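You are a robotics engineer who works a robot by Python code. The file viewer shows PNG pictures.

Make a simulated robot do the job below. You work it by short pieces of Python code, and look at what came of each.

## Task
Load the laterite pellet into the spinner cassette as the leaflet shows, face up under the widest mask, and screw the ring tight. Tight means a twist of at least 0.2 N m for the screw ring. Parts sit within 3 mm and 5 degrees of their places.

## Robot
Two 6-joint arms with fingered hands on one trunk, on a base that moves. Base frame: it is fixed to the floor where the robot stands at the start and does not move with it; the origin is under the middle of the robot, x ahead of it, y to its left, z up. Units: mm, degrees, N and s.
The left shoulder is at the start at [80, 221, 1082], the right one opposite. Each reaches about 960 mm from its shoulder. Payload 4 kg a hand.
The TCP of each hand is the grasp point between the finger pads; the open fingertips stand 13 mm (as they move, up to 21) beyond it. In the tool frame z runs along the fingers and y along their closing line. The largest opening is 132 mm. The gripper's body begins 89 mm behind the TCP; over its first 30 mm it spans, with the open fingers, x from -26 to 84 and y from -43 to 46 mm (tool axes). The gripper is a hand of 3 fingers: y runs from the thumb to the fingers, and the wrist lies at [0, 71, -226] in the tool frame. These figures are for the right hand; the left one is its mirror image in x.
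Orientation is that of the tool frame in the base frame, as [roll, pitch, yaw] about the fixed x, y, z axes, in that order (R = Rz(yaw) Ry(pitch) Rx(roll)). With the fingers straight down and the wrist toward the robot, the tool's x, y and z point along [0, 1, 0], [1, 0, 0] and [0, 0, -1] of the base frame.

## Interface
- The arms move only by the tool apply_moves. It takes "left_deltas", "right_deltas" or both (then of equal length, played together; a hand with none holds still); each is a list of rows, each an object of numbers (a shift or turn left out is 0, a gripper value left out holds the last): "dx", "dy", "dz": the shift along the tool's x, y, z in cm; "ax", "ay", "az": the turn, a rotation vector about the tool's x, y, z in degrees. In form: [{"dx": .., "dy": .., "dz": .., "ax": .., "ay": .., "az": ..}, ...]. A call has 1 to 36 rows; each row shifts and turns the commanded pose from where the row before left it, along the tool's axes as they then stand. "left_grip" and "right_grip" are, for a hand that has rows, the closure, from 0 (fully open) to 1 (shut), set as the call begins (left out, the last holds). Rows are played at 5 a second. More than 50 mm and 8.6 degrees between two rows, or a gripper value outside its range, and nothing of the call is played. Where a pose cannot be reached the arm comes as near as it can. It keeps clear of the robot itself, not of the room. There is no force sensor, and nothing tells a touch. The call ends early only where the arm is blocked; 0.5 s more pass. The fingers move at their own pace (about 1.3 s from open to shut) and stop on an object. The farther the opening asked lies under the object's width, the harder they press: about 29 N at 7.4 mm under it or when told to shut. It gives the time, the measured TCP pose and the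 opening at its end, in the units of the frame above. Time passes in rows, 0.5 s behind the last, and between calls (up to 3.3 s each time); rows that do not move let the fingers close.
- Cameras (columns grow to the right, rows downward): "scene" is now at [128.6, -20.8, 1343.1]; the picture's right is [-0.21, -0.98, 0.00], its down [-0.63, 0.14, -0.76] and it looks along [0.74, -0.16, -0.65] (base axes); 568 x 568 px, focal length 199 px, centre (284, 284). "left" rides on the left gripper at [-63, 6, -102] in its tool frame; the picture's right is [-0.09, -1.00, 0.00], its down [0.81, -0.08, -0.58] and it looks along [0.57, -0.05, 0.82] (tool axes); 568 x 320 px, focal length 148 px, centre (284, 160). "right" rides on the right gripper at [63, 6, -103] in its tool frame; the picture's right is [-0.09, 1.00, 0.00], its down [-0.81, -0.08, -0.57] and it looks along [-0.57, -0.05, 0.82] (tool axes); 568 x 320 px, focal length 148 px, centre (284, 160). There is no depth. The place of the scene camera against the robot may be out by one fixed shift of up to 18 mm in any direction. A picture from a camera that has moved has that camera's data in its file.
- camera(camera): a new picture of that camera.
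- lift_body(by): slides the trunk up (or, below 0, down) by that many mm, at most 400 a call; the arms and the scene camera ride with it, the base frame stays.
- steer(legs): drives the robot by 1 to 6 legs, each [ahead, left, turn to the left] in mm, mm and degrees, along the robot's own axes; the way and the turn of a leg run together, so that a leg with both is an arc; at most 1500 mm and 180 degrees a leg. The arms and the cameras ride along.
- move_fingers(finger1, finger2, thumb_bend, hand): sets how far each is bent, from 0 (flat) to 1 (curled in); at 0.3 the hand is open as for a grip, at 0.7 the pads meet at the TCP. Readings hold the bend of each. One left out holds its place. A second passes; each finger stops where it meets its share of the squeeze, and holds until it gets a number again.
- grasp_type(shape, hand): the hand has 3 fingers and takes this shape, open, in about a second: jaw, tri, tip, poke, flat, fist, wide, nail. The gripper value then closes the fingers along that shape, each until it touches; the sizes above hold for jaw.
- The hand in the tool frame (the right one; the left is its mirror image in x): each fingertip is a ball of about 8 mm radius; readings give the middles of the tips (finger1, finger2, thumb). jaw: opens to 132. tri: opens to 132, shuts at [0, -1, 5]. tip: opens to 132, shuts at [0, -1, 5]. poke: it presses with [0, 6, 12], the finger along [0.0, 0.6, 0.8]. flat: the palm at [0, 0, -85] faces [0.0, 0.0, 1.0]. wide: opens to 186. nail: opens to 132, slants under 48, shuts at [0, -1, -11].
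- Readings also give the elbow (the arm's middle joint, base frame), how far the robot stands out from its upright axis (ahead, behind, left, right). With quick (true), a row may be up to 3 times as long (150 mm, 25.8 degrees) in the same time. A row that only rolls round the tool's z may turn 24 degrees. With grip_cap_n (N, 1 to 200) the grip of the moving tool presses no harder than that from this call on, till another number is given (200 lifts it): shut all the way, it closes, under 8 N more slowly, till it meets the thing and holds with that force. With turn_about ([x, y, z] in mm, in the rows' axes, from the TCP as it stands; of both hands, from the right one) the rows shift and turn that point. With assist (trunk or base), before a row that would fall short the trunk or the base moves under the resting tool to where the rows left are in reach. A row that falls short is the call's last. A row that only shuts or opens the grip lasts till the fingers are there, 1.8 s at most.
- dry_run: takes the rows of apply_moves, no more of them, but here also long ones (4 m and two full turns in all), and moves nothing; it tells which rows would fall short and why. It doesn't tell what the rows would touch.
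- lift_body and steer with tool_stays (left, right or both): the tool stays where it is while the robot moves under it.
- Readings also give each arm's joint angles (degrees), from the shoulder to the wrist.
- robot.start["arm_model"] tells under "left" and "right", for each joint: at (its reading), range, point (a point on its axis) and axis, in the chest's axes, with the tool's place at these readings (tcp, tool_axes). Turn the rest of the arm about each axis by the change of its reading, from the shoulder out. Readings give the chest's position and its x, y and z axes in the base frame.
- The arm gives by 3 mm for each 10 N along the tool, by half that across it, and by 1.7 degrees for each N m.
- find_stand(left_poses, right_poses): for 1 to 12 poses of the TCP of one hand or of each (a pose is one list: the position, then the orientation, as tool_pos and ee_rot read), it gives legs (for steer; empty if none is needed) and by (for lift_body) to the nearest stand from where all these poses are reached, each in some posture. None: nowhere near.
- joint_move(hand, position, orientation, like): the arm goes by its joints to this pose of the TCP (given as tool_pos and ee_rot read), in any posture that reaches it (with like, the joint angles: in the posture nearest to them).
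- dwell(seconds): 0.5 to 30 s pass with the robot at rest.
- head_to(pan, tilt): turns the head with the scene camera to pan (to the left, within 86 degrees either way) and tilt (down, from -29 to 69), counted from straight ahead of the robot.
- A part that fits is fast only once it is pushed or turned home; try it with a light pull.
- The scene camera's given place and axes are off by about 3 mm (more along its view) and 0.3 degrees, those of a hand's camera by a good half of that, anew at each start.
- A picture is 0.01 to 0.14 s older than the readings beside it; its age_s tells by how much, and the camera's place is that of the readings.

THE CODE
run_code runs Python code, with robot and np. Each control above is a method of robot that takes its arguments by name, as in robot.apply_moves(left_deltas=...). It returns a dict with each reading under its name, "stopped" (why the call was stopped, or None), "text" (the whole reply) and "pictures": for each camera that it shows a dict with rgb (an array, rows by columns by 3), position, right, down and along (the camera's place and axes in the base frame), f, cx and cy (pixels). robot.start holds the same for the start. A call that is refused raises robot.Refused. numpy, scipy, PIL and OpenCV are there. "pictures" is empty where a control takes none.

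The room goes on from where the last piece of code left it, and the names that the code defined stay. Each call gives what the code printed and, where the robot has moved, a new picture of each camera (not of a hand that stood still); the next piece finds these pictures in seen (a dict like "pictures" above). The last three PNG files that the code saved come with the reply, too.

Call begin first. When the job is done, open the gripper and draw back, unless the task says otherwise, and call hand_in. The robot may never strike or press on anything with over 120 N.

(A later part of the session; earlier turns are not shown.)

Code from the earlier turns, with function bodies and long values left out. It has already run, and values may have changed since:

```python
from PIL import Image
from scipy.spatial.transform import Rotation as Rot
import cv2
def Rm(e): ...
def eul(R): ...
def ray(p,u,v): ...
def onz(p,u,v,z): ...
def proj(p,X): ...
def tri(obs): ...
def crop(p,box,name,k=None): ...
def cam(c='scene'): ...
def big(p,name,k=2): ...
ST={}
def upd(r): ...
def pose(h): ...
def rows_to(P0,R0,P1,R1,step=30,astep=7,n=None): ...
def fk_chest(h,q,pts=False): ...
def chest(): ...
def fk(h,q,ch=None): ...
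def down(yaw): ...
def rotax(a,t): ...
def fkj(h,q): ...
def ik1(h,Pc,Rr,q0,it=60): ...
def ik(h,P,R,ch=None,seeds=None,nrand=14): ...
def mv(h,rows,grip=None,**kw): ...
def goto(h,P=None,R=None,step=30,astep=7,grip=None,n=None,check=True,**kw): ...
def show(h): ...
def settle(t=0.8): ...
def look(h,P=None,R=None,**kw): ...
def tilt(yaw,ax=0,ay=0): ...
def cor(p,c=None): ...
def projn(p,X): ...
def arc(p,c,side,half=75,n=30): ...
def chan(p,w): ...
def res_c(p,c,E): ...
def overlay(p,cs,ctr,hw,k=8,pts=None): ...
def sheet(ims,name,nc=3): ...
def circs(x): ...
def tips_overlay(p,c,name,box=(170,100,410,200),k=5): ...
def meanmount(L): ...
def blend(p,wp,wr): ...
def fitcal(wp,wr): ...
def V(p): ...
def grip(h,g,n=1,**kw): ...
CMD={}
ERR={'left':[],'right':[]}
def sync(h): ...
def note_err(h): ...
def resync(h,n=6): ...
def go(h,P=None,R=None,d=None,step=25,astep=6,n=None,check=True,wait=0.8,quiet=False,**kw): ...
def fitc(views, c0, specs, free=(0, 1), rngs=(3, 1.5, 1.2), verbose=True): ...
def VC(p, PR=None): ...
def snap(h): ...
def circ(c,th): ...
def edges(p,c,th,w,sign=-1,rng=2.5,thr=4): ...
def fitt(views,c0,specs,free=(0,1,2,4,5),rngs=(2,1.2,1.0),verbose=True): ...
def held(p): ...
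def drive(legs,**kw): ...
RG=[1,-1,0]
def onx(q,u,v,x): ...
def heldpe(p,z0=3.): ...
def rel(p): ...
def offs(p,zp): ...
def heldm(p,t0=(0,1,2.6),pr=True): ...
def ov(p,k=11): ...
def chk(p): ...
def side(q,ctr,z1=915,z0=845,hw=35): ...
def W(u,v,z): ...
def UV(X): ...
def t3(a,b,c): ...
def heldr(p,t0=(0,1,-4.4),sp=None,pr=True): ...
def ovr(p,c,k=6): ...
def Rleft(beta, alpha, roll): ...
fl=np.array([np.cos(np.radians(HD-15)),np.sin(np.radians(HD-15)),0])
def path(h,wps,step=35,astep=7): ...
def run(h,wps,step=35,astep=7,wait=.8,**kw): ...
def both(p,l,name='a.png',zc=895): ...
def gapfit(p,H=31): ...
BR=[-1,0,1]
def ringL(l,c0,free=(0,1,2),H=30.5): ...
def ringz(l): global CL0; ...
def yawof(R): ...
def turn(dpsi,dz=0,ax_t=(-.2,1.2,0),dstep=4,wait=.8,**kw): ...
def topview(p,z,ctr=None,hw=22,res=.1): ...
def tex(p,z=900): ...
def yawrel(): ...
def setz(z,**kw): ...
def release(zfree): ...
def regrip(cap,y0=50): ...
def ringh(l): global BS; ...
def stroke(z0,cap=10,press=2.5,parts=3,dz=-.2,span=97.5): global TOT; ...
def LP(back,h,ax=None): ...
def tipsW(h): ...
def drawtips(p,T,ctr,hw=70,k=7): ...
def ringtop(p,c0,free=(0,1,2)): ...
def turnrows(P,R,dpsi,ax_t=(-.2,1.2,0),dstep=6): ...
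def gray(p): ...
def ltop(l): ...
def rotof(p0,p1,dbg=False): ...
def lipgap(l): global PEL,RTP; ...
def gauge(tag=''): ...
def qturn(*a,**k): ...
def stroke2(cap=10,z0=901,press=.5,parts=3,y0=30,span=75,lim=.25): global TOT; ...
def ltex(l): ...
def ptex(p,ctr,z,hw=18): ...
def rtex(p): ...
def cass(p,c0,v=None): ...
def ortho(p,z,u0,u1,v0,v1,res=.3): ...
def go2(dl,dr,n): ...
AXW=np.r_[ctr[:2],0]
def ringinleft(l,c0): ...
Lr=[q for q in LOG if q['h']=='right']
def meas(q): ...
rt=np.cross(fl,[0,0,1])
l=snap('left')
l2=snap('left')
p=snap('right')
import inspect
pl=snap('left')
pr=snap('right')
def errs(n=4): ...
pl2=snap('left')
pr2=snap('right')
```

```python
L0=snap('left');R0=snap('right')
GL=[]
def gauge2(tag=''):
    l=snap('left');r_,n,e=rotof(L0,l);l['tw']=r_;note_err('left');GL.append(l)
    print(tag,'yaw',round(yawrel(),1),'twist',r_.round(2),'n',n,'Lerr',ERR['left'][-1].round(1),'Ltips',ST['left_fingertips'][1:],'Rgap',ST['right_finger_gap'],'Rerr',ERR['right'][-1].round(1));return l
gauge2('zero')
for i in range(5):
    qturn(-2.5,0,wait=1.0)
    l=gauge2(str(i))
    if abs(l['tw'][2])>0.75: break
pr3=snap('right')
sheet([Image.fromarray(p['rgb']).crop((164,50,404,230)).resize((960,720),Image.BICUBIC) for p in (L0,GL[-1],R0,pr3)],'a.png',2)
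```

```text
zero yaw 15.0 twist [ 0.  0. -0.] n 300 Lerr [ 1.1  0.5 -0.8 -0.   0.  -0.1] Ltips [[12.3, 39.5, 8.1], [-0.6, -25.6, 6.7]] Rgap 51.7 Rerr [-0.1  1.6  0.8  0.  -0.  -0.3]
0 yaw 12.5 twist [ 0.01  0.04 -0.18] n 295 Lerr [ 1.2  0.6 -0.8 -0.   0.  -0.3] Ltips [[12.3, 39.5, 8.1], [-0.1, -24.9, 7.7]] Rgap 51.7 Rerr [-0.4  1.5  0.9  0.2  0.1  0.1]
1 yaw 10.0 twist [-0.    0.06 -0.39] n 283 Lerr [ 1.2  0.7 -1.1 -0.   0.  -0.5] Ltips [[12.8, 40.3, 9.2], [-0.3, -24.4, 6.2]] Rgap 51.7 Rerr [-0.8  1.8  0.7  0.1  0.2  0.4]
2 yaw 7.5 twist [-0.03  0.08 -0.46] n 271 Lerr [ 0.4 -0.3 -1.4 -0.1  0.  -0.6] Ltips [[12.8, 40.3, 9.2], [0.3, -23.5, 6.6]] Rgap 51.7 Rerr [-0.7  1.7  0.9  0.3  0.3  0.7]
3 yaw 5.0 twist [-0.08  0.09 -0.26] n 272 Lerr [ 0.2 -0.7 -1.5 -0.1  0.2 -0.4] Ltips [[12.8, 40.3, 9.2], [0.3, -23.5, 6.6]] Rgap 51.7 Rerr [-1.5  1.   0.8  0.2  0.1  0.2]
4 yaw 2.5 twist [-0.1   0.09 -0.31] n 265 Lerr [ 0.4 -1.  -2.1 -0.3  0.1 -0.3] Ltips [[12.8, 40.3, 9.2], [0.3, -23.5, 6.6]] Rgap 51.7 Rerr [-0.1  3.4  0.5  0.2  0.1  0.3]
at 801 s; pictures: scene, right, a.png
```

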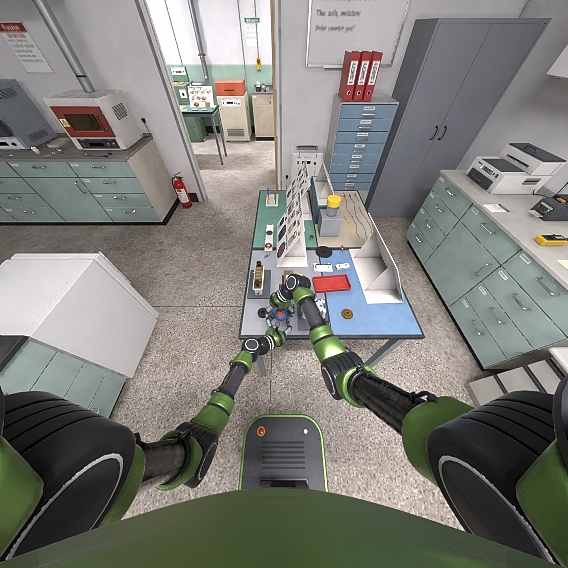

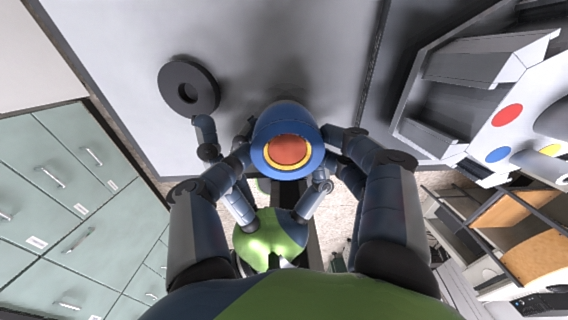

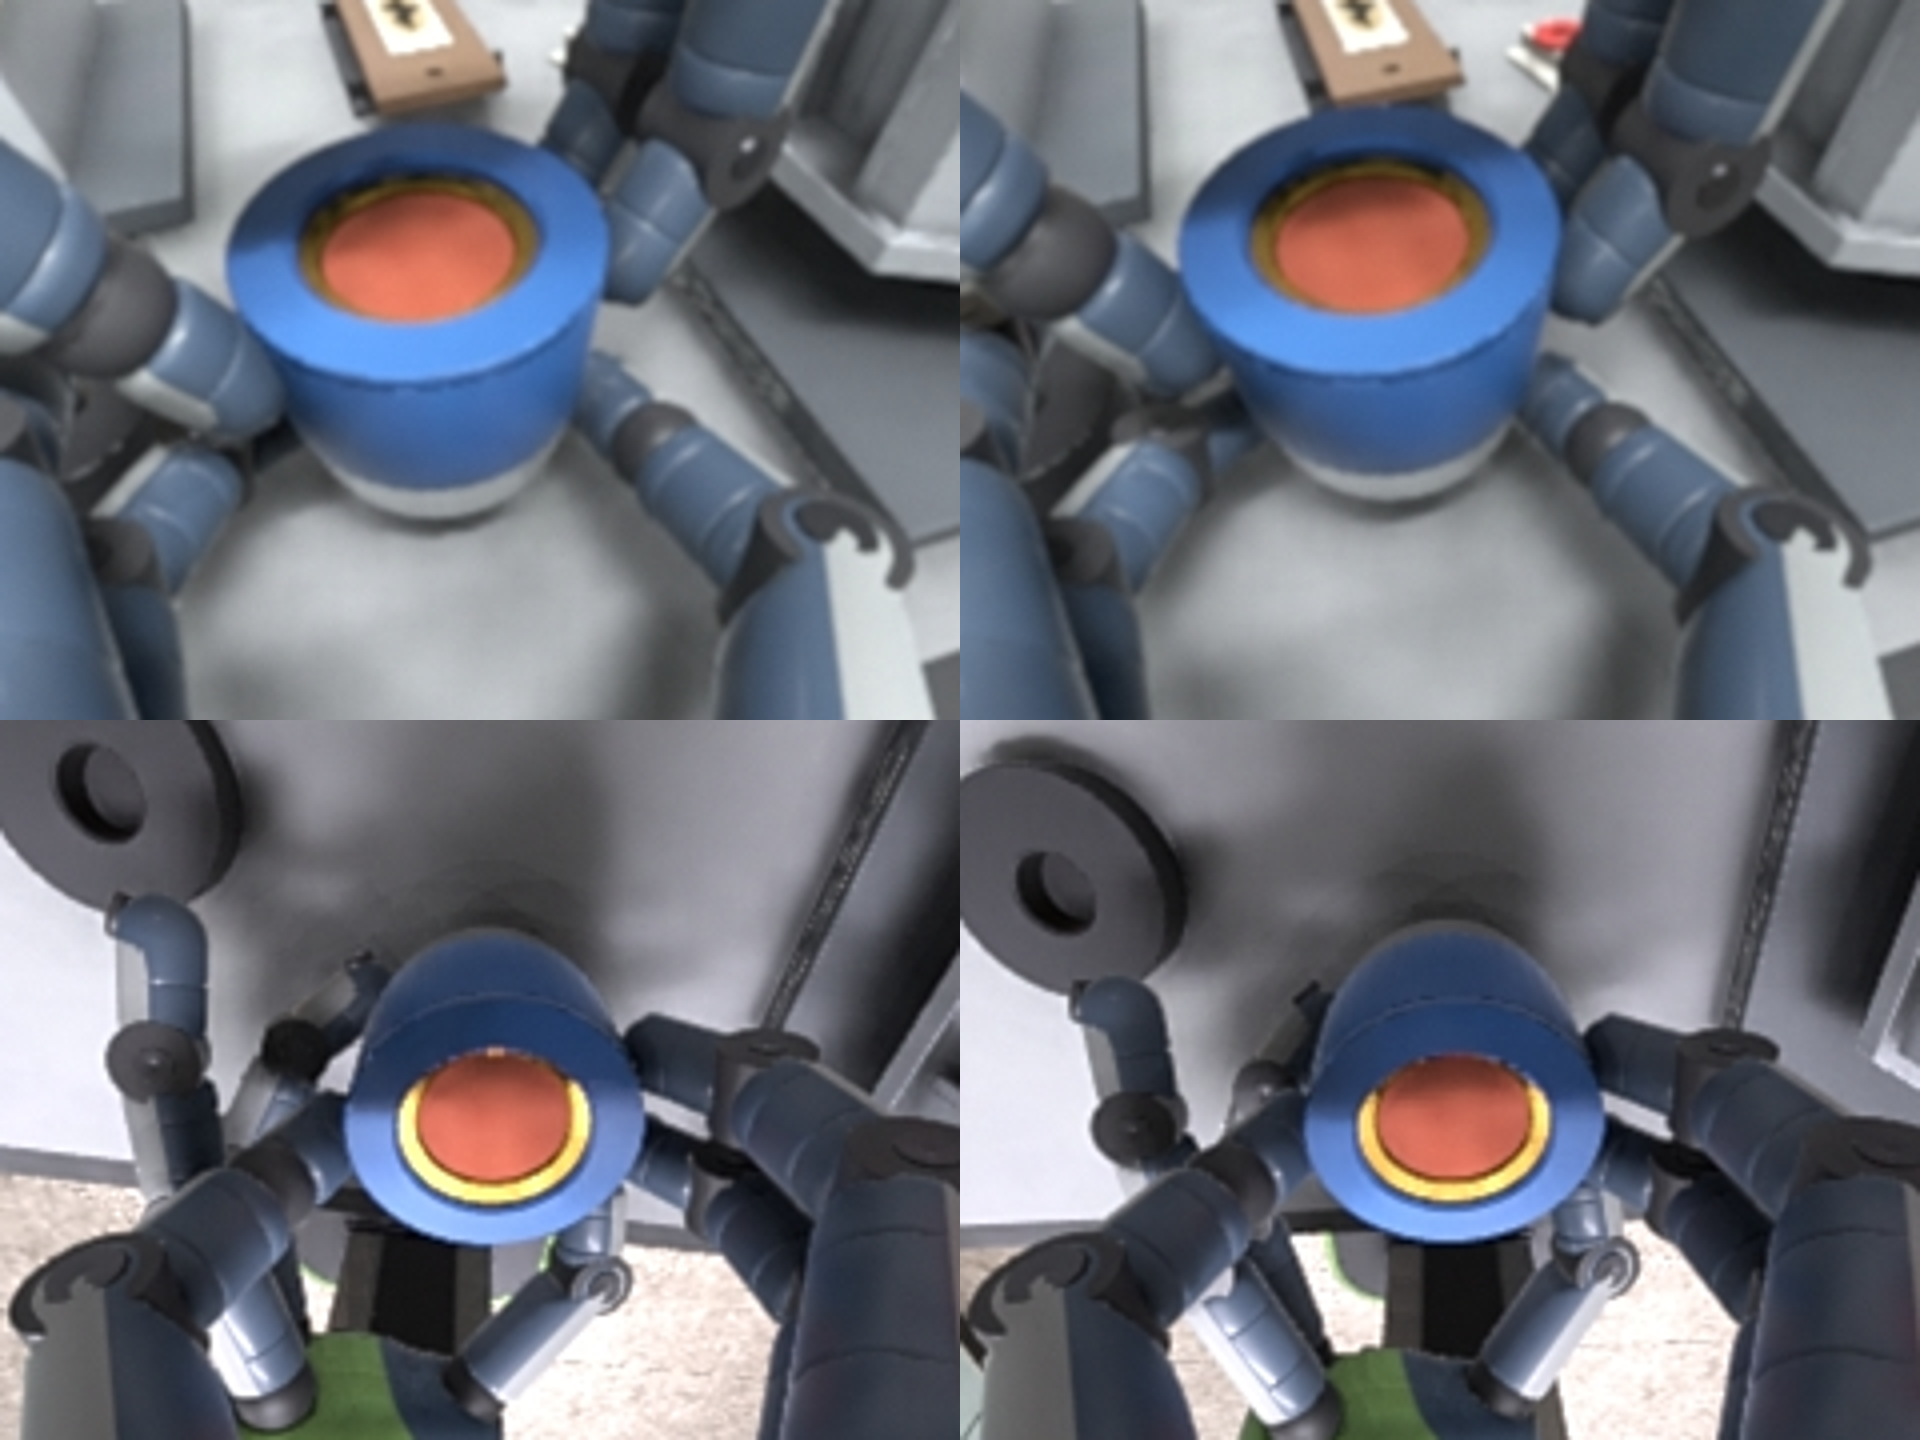

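```python
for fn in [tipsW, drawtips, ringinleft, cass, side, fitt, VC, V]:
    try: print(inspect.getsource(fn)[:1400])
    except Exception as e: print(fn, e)
def enh(p,box,k=14):
    a=np.array(Image.fromarray(p['rgb']).crop(box).resize(((box[2]-box[0])*k,(box[3]-box[1])*k),Image.BICUBIC)).astype(float)
    g=a.mean(2);b=cv2.GaussianBlur(g,(0,0),k*3);o=np.clip(128+8*(g-b),0,255).astype('u1')
    return Image.fromarray(a.astype('u1')),Image.fromarray(o).convert('RGB')
ims=[]
for p in (R0,pr3): ims+=list(enh(p,(256,126,320,178)))
sheet([ims[0],ims[2],ims[1],ims[3]],'a.png',2)
```

```text
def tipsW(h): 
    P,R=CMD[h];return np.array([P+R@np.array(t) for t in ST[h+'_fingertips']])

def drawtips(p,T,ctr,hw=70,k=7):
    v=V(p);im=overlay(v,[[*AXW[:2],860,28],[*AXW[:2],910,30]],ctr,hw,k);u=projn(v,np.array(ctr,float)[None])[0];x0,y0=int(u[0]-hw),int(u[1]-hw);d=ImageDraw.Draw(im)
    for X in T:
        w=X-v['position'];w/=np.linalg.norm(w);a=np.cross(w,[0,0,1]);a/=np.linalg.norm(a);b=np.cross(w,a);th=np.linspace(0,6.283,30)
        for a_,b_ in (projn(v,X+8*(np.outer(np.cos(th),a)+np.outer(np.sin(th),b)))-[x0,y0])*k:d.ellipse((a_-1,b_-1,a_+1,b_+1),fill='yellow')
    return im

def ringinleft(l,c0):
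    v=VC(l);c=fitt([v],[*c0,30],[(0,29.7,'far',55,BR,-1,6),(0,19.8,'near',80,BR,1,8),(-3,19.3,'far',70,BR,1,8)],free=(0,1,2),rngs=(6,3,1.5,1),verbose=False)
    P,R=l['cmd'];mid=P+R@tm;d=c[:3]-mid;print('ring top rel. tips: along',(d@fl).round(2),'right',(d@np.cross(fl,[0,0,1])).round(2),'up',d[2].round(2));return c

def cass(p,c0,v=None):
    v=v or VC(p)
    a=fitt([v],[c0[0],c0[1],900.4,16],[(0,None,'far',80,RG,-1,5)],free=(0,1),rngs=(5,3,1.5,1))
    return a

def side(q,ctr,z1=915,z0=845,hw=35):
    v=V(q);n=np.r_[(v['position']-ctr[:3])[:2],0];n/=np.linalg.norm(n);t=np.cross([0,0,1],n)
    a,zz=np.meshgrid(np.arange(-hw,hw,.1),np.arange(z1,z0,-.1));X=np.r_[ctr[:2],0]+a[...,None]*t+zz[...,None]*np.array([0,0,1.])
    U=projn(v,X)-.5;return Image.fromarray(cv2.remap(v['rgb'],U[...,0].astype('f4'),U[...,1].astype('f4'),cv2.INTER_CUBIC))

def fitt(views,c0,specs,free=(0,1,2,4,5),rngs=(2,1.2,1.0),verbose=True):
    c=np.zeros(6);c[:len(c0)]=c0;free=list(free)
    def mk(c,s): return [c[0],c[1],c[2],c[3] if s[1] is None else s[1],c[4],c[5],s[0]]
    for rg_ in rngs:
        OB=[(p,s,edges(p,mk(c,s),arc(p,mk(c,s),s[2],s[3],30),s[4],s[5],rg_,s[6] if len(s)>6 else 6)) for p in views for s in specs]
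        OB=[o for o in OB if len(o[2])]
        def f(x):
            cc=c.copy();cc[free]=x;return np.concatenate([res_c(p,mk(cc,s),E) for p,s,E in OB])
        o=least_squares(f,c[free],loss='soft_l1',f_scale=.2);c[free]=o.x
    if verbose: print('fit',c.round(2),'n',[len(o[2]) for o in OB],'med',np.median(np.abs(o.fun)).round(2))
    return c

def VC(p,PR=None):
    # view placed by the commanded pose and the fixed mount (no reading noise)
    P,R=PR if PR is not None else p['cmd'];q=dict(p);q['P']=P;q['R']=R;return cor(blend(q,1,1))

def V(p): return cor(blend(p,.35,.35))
at 801 s; pictures: a.png
```

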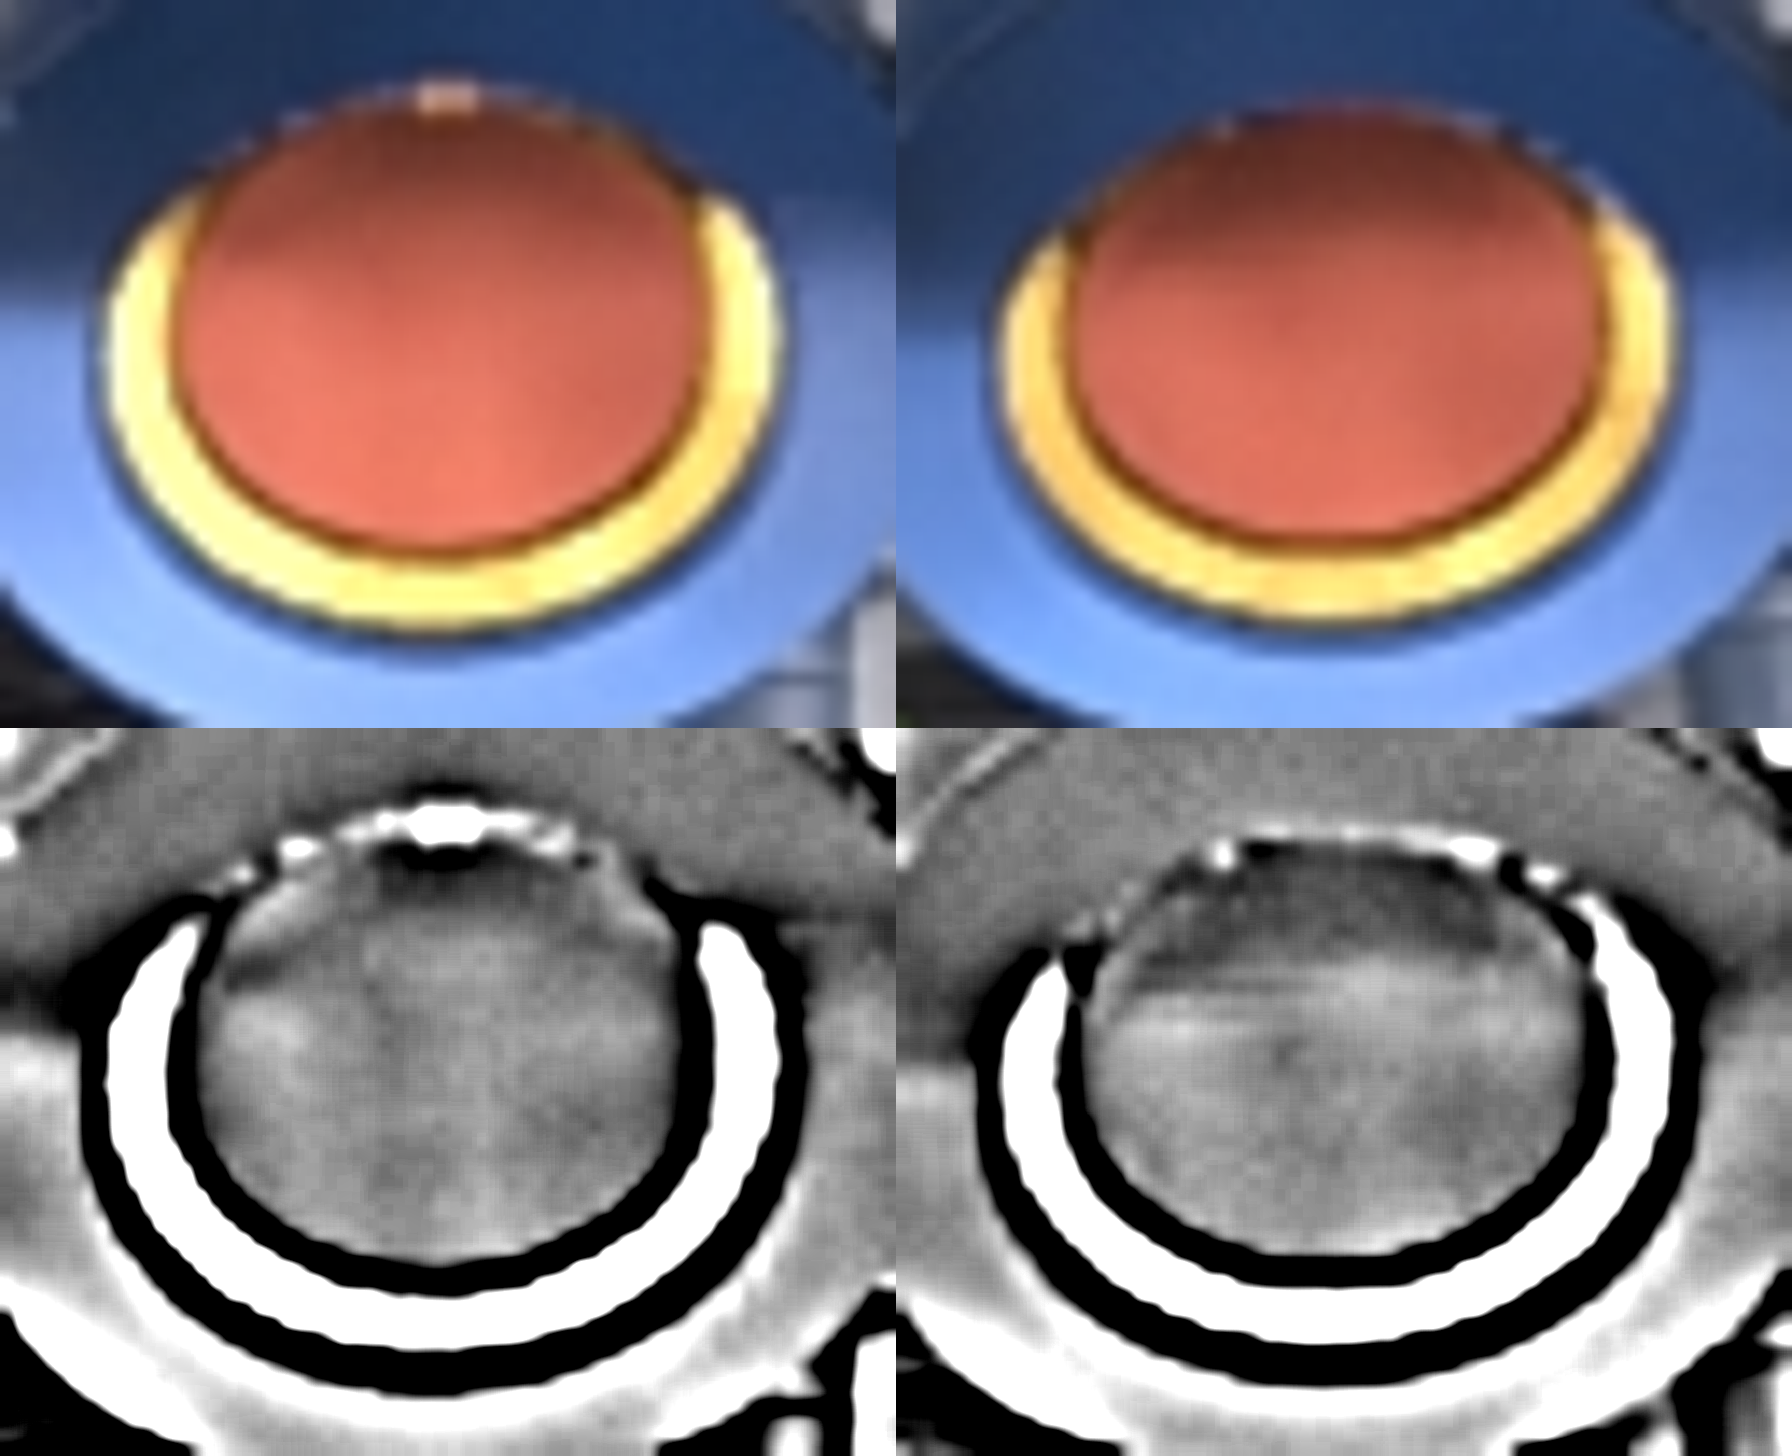

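```python
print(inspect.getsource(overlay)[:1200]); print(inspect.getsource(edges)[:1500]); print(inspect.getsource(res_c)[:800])
def tipsM(p):
    return np.array([p['P']+p['R']@np.array(t) for t in p['tips']])
def fitring(views,c0):
    return fitt(views,c0,[(0,29.7,'far',55,BR,-1,6),(0,19.8,'near',80,BR,1,8),(-6,16,'far',80,RG,-1,5)],free=(0,1,2,4,5),rngs=(5,3,1.5,1))
for a,b in ((L0,R0),(GL[-1],pr3)):
    vs=[V(a),V(b)]
    c=fitring(vs,[640,-521,929,30,0,0])
    print(tipsM(a).round(1)); print(tipsM(b).round(1))
```

```text
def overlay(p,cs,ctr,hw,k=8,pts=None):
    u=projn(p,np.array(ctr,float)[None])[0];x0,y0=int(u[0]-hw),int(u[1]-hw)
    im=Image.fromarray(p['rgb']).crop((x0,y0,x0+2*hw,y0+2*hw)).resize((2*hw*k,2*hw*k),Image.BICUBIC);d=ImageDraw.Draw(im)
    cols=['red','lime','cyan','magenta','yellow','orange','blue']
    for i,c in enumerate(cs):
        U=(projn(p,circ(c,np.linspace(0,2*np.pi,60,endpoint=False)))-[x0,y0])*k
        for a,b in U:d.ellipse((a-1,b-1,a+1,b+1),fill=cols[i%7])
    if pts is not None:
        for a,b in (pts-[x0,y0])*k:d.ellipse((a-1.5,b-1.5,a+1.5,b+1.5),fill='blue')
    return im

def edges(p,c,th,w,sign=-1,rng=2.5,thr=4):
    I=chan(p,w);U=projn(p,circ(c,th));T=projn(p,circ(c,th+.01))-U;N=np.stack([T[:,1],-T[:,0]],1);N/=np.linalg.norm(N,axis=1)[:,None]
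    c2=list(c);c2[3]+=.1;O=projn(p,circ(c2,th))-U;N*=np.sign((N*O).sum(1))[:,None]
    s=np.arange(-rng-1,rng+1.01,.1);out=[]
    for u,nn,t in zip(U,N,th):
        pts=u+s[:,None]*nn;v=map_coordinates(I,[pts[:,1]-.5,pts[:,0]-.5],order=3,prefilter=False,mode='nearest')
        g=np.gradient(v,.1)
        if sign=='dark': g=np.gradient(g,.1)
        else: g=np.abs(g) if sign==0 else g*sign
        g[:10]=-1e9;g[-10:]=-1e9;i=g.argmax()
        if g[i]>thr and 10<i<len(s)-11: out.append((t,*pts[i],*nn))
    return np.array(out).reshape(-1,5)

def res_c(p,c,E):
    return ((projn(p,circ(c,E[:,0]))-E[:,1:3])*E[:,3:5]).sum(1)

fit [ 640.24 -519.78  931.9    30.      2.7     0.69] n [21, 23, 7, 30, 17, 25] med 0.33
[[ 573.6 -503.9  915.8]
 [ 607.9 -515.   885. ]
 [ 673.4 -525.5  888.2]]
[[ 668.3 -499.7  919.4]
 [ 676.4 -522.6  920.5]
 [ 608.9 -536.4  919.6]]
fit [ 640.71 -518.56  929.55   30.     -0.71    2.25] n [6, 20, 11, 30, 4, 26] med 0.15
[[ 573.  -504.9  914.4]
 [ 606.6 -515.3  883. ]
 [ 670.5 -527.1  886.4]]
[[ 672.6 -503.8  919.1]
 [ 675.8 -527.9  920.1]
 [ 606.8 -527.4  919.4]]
at 801 s; pictures: none, as the robot has not moved
```

```python
P,R=CMD['left']
for t in [(0,-62,6),(0,-75,4),(12,74,5),(-12,79,3)]:
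    X=P+R@np.array(t,float);print(t,X.round(1),np.round(UV(X),1))
print('cass',np.round(UV(CMD['right'][0]),1))
qturn(3,0,wait=1.0);gauge2('unload')
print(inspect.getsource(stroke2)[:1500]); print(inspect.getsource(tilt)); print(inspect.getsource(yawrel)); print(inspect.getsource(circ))
```

```text
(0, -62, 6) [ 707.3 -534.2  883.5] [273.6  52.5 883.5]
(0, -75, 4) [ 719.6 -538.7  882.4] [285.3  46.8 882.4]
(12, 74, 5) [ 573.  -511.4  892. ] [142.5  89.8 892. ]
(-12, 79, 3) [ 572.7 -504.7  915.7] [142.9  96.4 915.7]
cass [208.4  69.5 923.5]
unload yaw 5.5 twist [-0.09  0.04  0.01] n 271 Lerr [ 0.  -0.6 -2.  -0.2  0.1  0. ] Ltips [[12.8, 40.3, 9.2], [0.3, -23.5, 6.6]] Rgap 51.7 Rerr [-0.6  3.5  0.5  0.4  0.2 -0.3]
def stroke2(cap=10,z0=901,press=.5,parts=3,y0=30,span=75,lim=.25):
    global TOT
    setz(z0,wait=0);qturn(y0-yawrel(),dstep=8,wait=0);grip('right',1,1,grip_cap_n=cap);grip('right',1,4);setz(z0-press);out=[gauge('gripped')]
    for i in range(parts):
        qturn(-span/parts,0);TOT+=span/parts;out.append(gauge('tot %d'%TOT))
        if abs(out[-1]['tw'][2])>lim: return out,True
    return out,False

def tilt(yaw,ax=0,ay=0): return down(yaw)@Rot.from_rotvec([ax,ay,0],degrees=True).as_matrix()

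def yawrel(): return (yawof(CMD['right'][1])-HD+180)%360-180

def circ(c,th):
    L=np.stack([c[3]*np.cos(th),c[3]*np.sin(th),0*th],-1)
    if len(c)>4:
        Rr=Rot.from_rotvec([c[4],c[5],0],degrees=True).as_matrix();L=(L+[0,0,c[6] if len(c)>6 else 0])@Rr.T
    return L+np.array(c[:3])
at 803 s; pictures: scene
```

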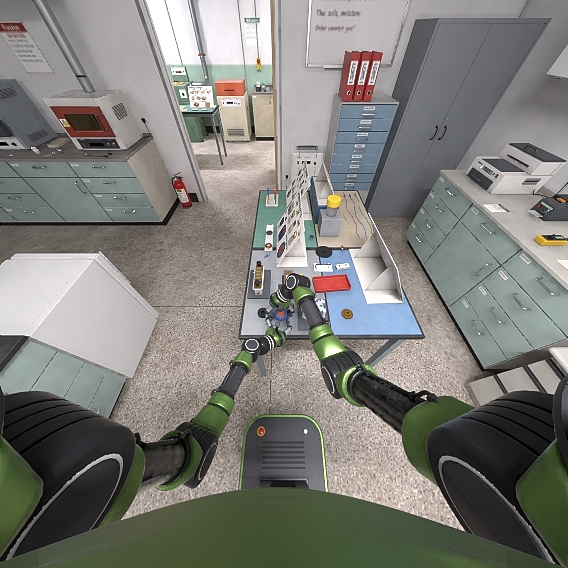

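```python
r=upd(robot.move_fingers(finger2=.45,thumb_bend=.45,hand='left'));print(r['stopped'],ST['left_fingertips'],ST['left_bend'])
errs(2)
a=snap('left');b=snap('right')
vs=[V(a),V(b)]
c=fitring(vs,[640,-521,929,30,0,0])
def cs(c): return [[*c[:3],29.7,c[4],c[5],0],[*c[:3],19.8,c[4],c[5],0],[*c[:3],16,c[4],c[5],-6],[*c[:3],30,c[4],c[5],-31.5],[*c[:3],28,c[4],c[5],-46.5]]
sheet([overlay(v,cs(c),c[:3]-[0,0,15],68,7) for v in vs],'a.png',2)
```

```text
None [[-12.8, 79.4, 2.9], [12.2, 49.1, 5.6], [0.2, -51.4, 3.9]] [0.25, 0.45, 0.45]
L [-0.07  0.54  0.32 -0.17  0.04 -0.15] R [-1.87  1.63 -0.6   0.1   0.02 -0.2 ] [[12.2, 49.1, 5.6], [0.2, -51.4, 3.9]] 51.7
fit [ 639.13 -518.81  930.39   30.      1.15   -1.46] n [21, 25, 11, 30, 15, 20] med 0.22
at 805 s; pictures: scene, left, a.png
```

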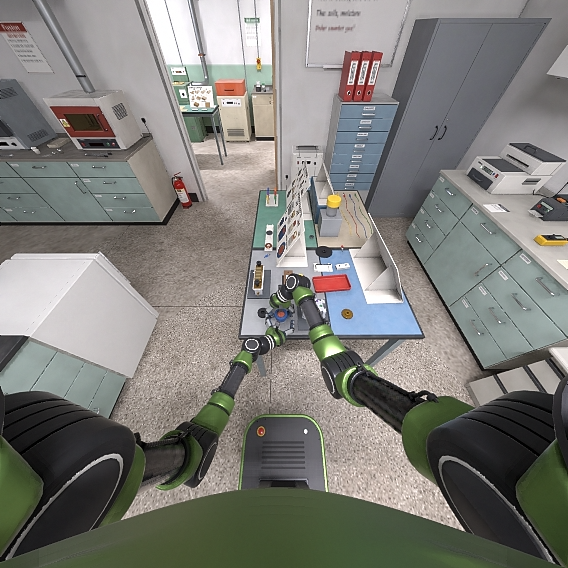

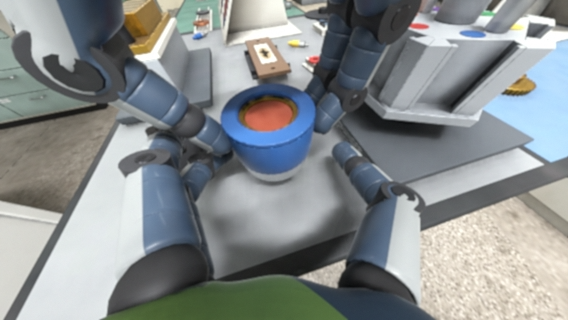

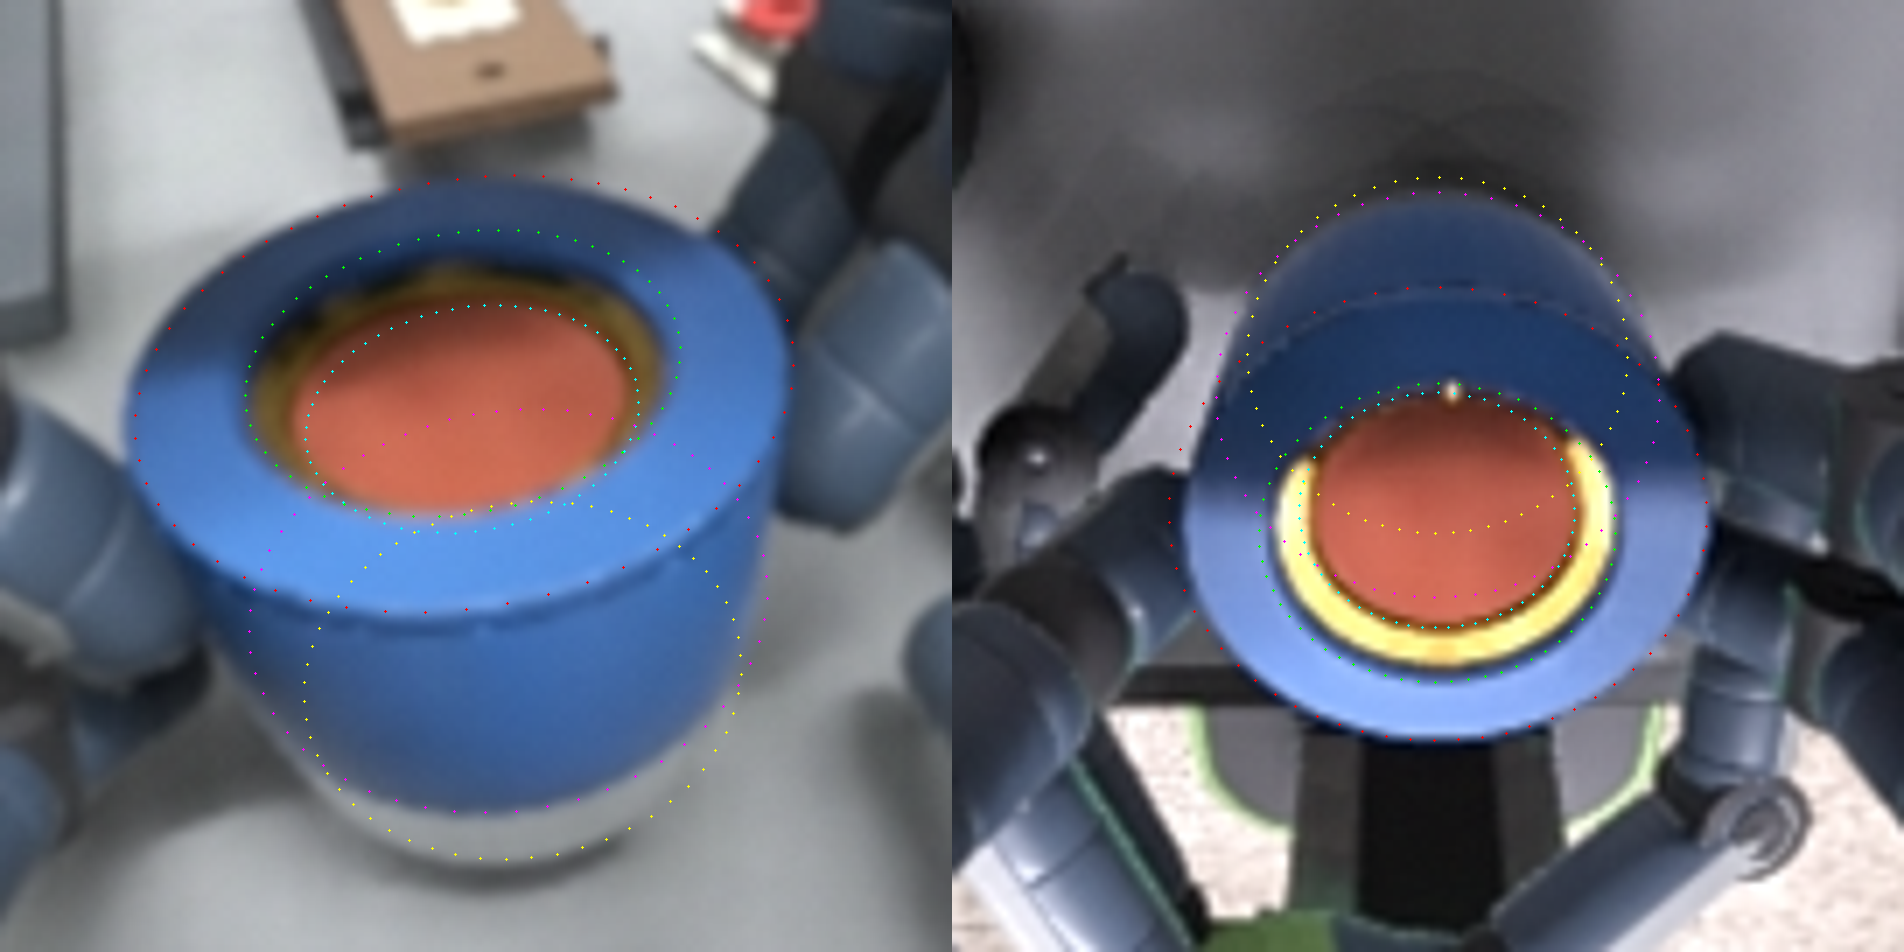

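```python
print(BR,RG)
GRY=np.array([1,1,1.])/3
specL=[(0,29.7,'far',55,BR,-1,6),(0,19.8,'near',80,BR,1,8),(-6,16,'far',80,RG,-1,5),(-31.5,30,'near',60,BR,-1,6),(-46.5,28,'near',25,GRY,-1,3)]
specR=[(0,29.7,'far',70,BR,-1,6),(0,19.8,'near',80,BR,1,8),(-6,16,'far',80,RG,-1,5),(-31.5,30,'near',60,BR,-1,4)]
def axis_at(c,dz): return np.array(c[:3])+Rot.from_rotvec([c[4],c[5],0],degrees=True).apply([0,0,dz])
vl,vr=VC(a),VC(b)
cl=fitt([vl],c,specL,free=(0,1,2,4,5),rngs=(4,3,1.5,1))
cl2=fitt([vl],[*c[:3],30,0,0],specL,free=(0,1,2),rngs=(4,3,1.5,1))
cr=fitt([vr],c,specR,free=(0,1,2,4,5),rngs=(4,3,1.5,1))
sheet([overlay(v,cs(c_),c_[:3]-[0,0,15],68,7) for v,c_ in ((vl,cl),(vr,cr))],'a.png',2)
for c_ in (cl,cl2,cr):
    X=axis_at(c_,-39.5);print(X.round(1),'in left tool',((X-CMD['left'][0])@CMD['left'][1]).round(1))
print(CMD['left'][0],CMD['right'][0])
```

```text
[-1, 0, 1] [1, -1, 0]
fit [ 638.35 -518.68  929.45   30.      0.67    0.31] n [30, 26, 2, 25, 30] med 0.22
fit [ 638.16 -518.42  929.48   30.      0.      0.  ] n [27, 24, 1, 25, 30] med 0.17
fit [ 641.26 -521.98  929.97   30.      0.93    0.18] n [30, 30, 25, 30] med 0.22
[ 638.1 -518.2  890. ] in left tool [3.  9.2 8.7]
[ 638.2 -518.4  890. ] in left tool [3.  9.1 8.5]
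[ 641.1 -521.3  890.5] in left tool [2.9 5.7 6.1]
[ 646.37057783 -527.2402804   894.38344245] [ 640.66575447 -524.48069595  923.5       ]
at 805 s; pictures: a.png
```

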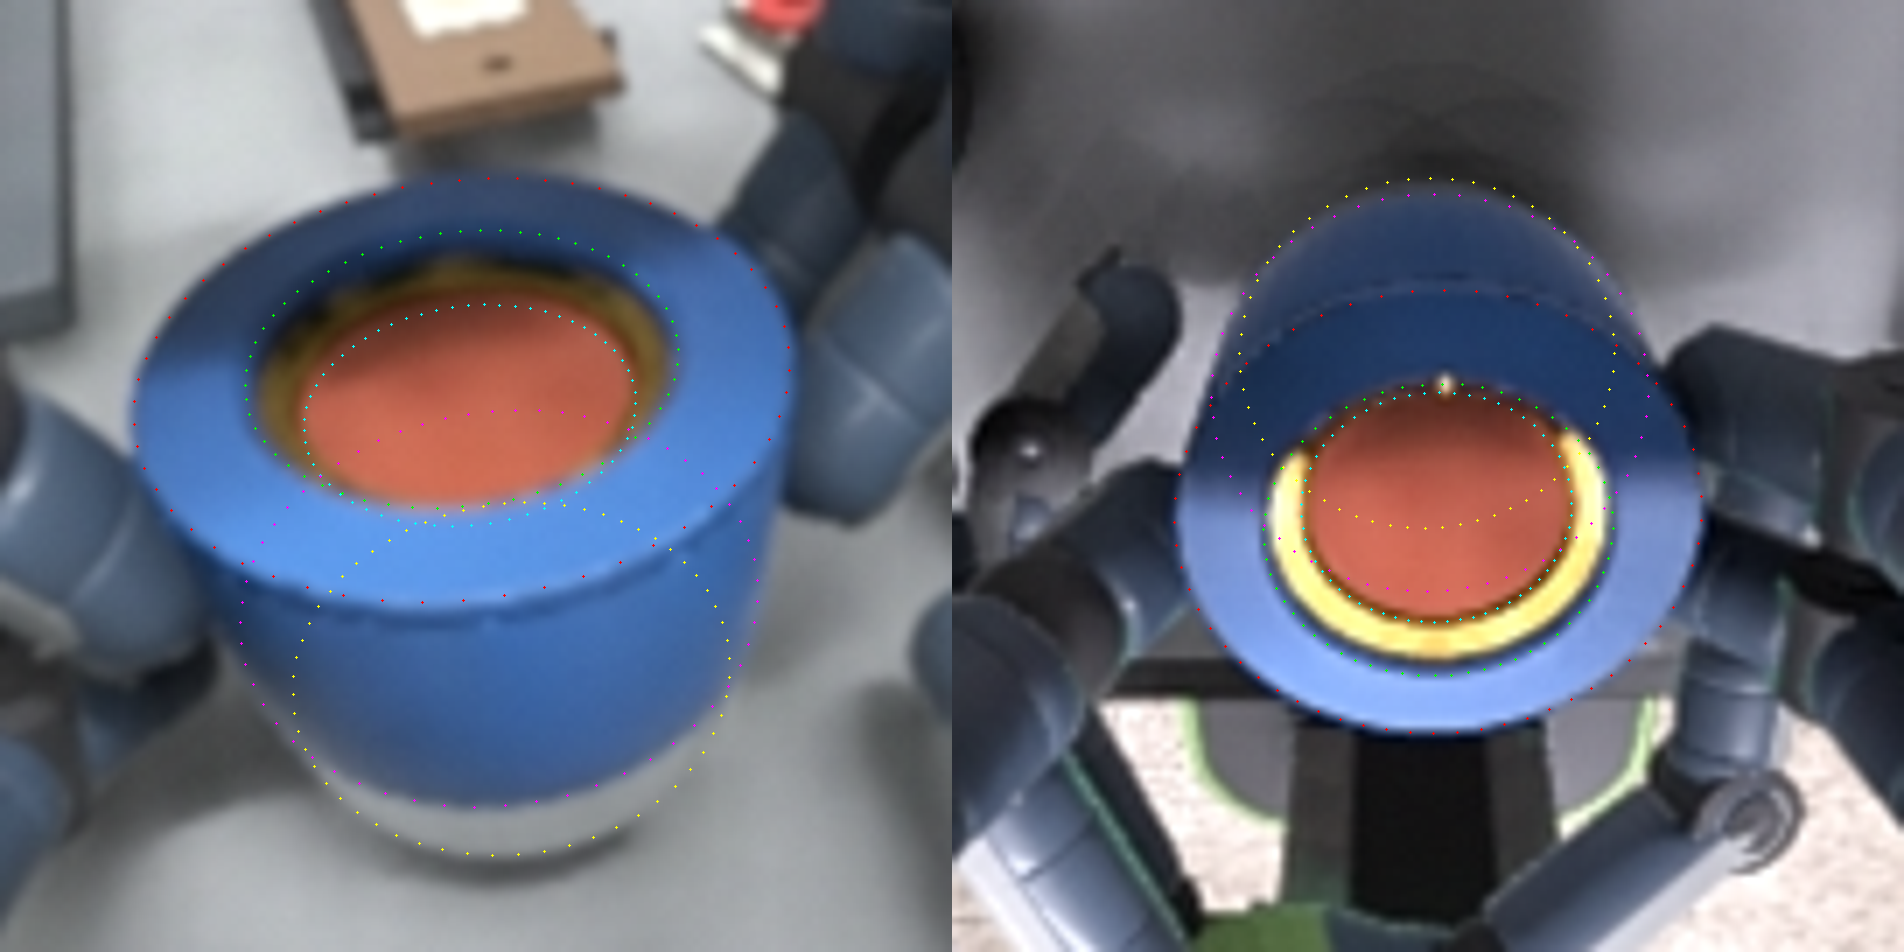

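```python
qturn(9.5,0,wait=.8)
go('left',d=4.2*fl+np.array([0,0,1.0]))
a=snap('left');vl=VC(a)
specL2=[s for s in specL if s[1]!=16]
cl=fitt([vl],cl2,specL2,free=(0,1,2),rngs=(4,3,1.5,1))
X=axis_at(cl,-41);print(X.round(1),'in left tool',((X-CMD['left'][0])@CMD['left'][1]).round(1))
P,R=CMD['left'];T=np.array([P+R@np.array(t) for t in [(12.4,41,8),(0,-24,6.7)]]);print(T.round(1),'axis ahead of pinch',((X-T.mean(0))@fl).round(1),'right of mid',((X-T.mean(0))@rt).round(1),'base bottom',cl[2]-46.5)
b=snap('right')
sheet([Image.fromarray(p['rgb']).crop((164,50,404,230)).resize((960,720),Image.BICUBIC) for p in (a,b)],'a.png',2)
```

```text
left [ 647.  -523.1  895.4] err [-0.81 -0.71  0.12 -0.17  0.04 -0.15] gap 115.6 q [-17.0, -4.0, 0.0, 75.0, 80.0, -38.0, 2.0]
fit [ 638.5  -518.18  928.99   30.      0.      0.  ] n [29, 27, 25, 30] med 0.21
[ 638.5 -518.2  888. ] in left tool [7.1 8.2 5.9]
[[ 605.9 -511.2  887. ]
 [ 671.2 -521.7  889.7]] axis ahead of pinch -1.7 right of mid 0.2 base bottom 882.4877416075357
at 808 s; pictures: scene, right, left, a.png
```

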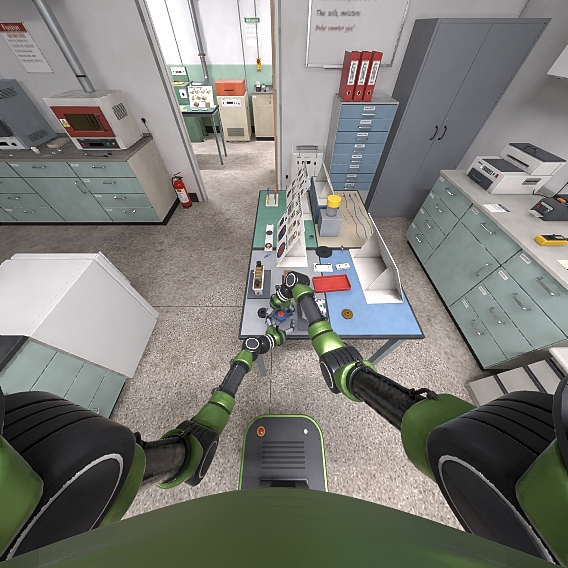

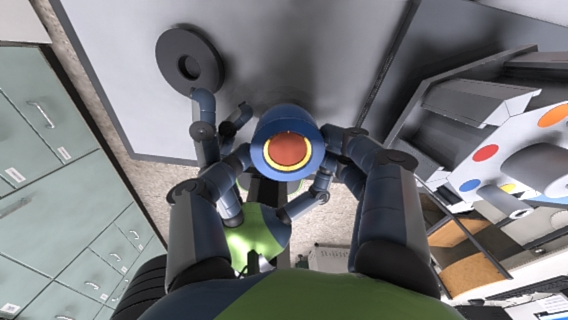

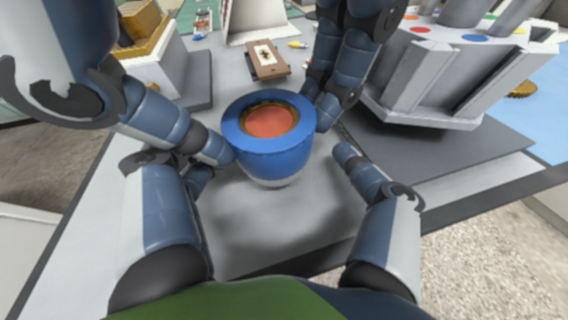

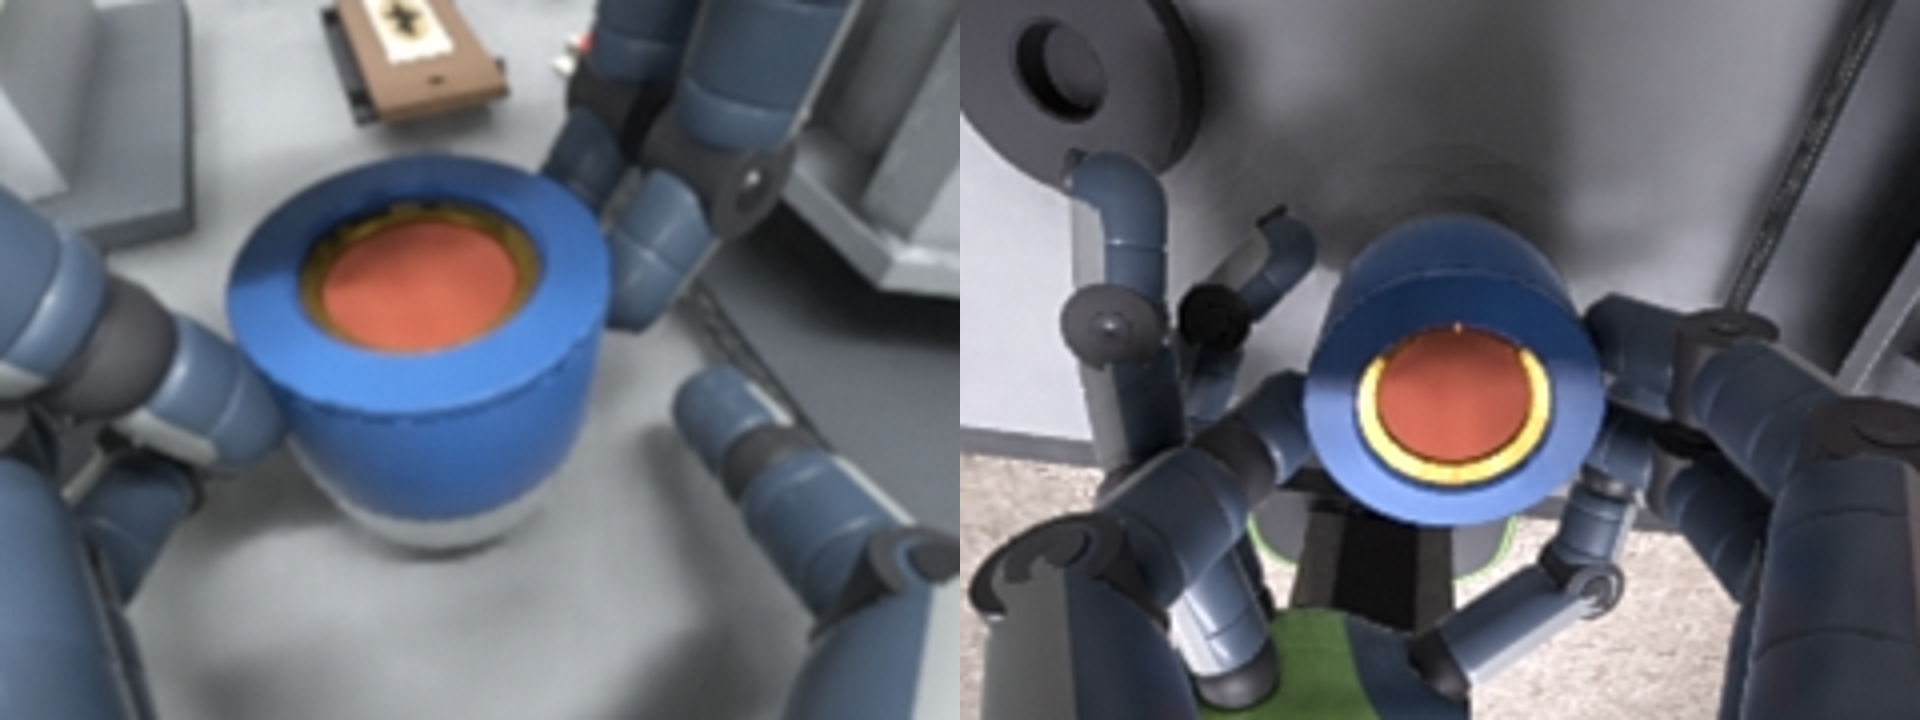

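```python
Lfree=snap('left');L0=Lfree
errs(2)
r=upd(robot.move_fingers(finger2=.66,thumb_bend=.635,hand='left'));print(r['stopped'],ST['left_fingertips'],ST['left_bend'])
errs(2)
a=gauge2('pinched');b=snap('right')
T=np.array(ST['left_fingertips'][1:]);print('tip distance',np.linalg.norm(T[0]-T[1]).round(1))
sheet([Image.fromarray(p['rgb']).crop((164,50,404,230)).resize((960,720),Image.BICUBIC) for p in (a,b)],'a.png',2)
```

```text
L [-0.81 -0.71  0.02 -0.17  0.04 -0.15] R [ 0.21  1.28 -0.5  -0.06 -0.13 -0.3 ] [[12.2, 49.1, 5.6], [0.2, -51.4, 3.9]] 51.7
None [[-12.8, 79.4, 2.9], [11.6, 40.7, 8.8], [0.2, -26.1, 6.1]] [0.25, 0.5, 0.62]
L [ 0.89 -1.21 -0.98 -0.07  0.19 -0.19] R [-2.09  0.48  0.2   0.13 -0.06 -0.3 ] [[11.6, 40.7, 8.8], [0.2, -26.1, 6.1]] 51.5
pinched yaw 15.0 twist [ 0.04  0.18 -0.11] n 290 Lerr [ 0.9 -1.2 -1.  -0.1  0.2 -0.2] Ltips [[11.6, 40.7, 8.8], [0.2, -26.1, 6.1]] Rgap 51.5 Rerr [-2.1  0.5  0.2  0.1 -0.1 -0.3]
tip distance 67.8
at 812 s; pictures: scene, left, a.png
```

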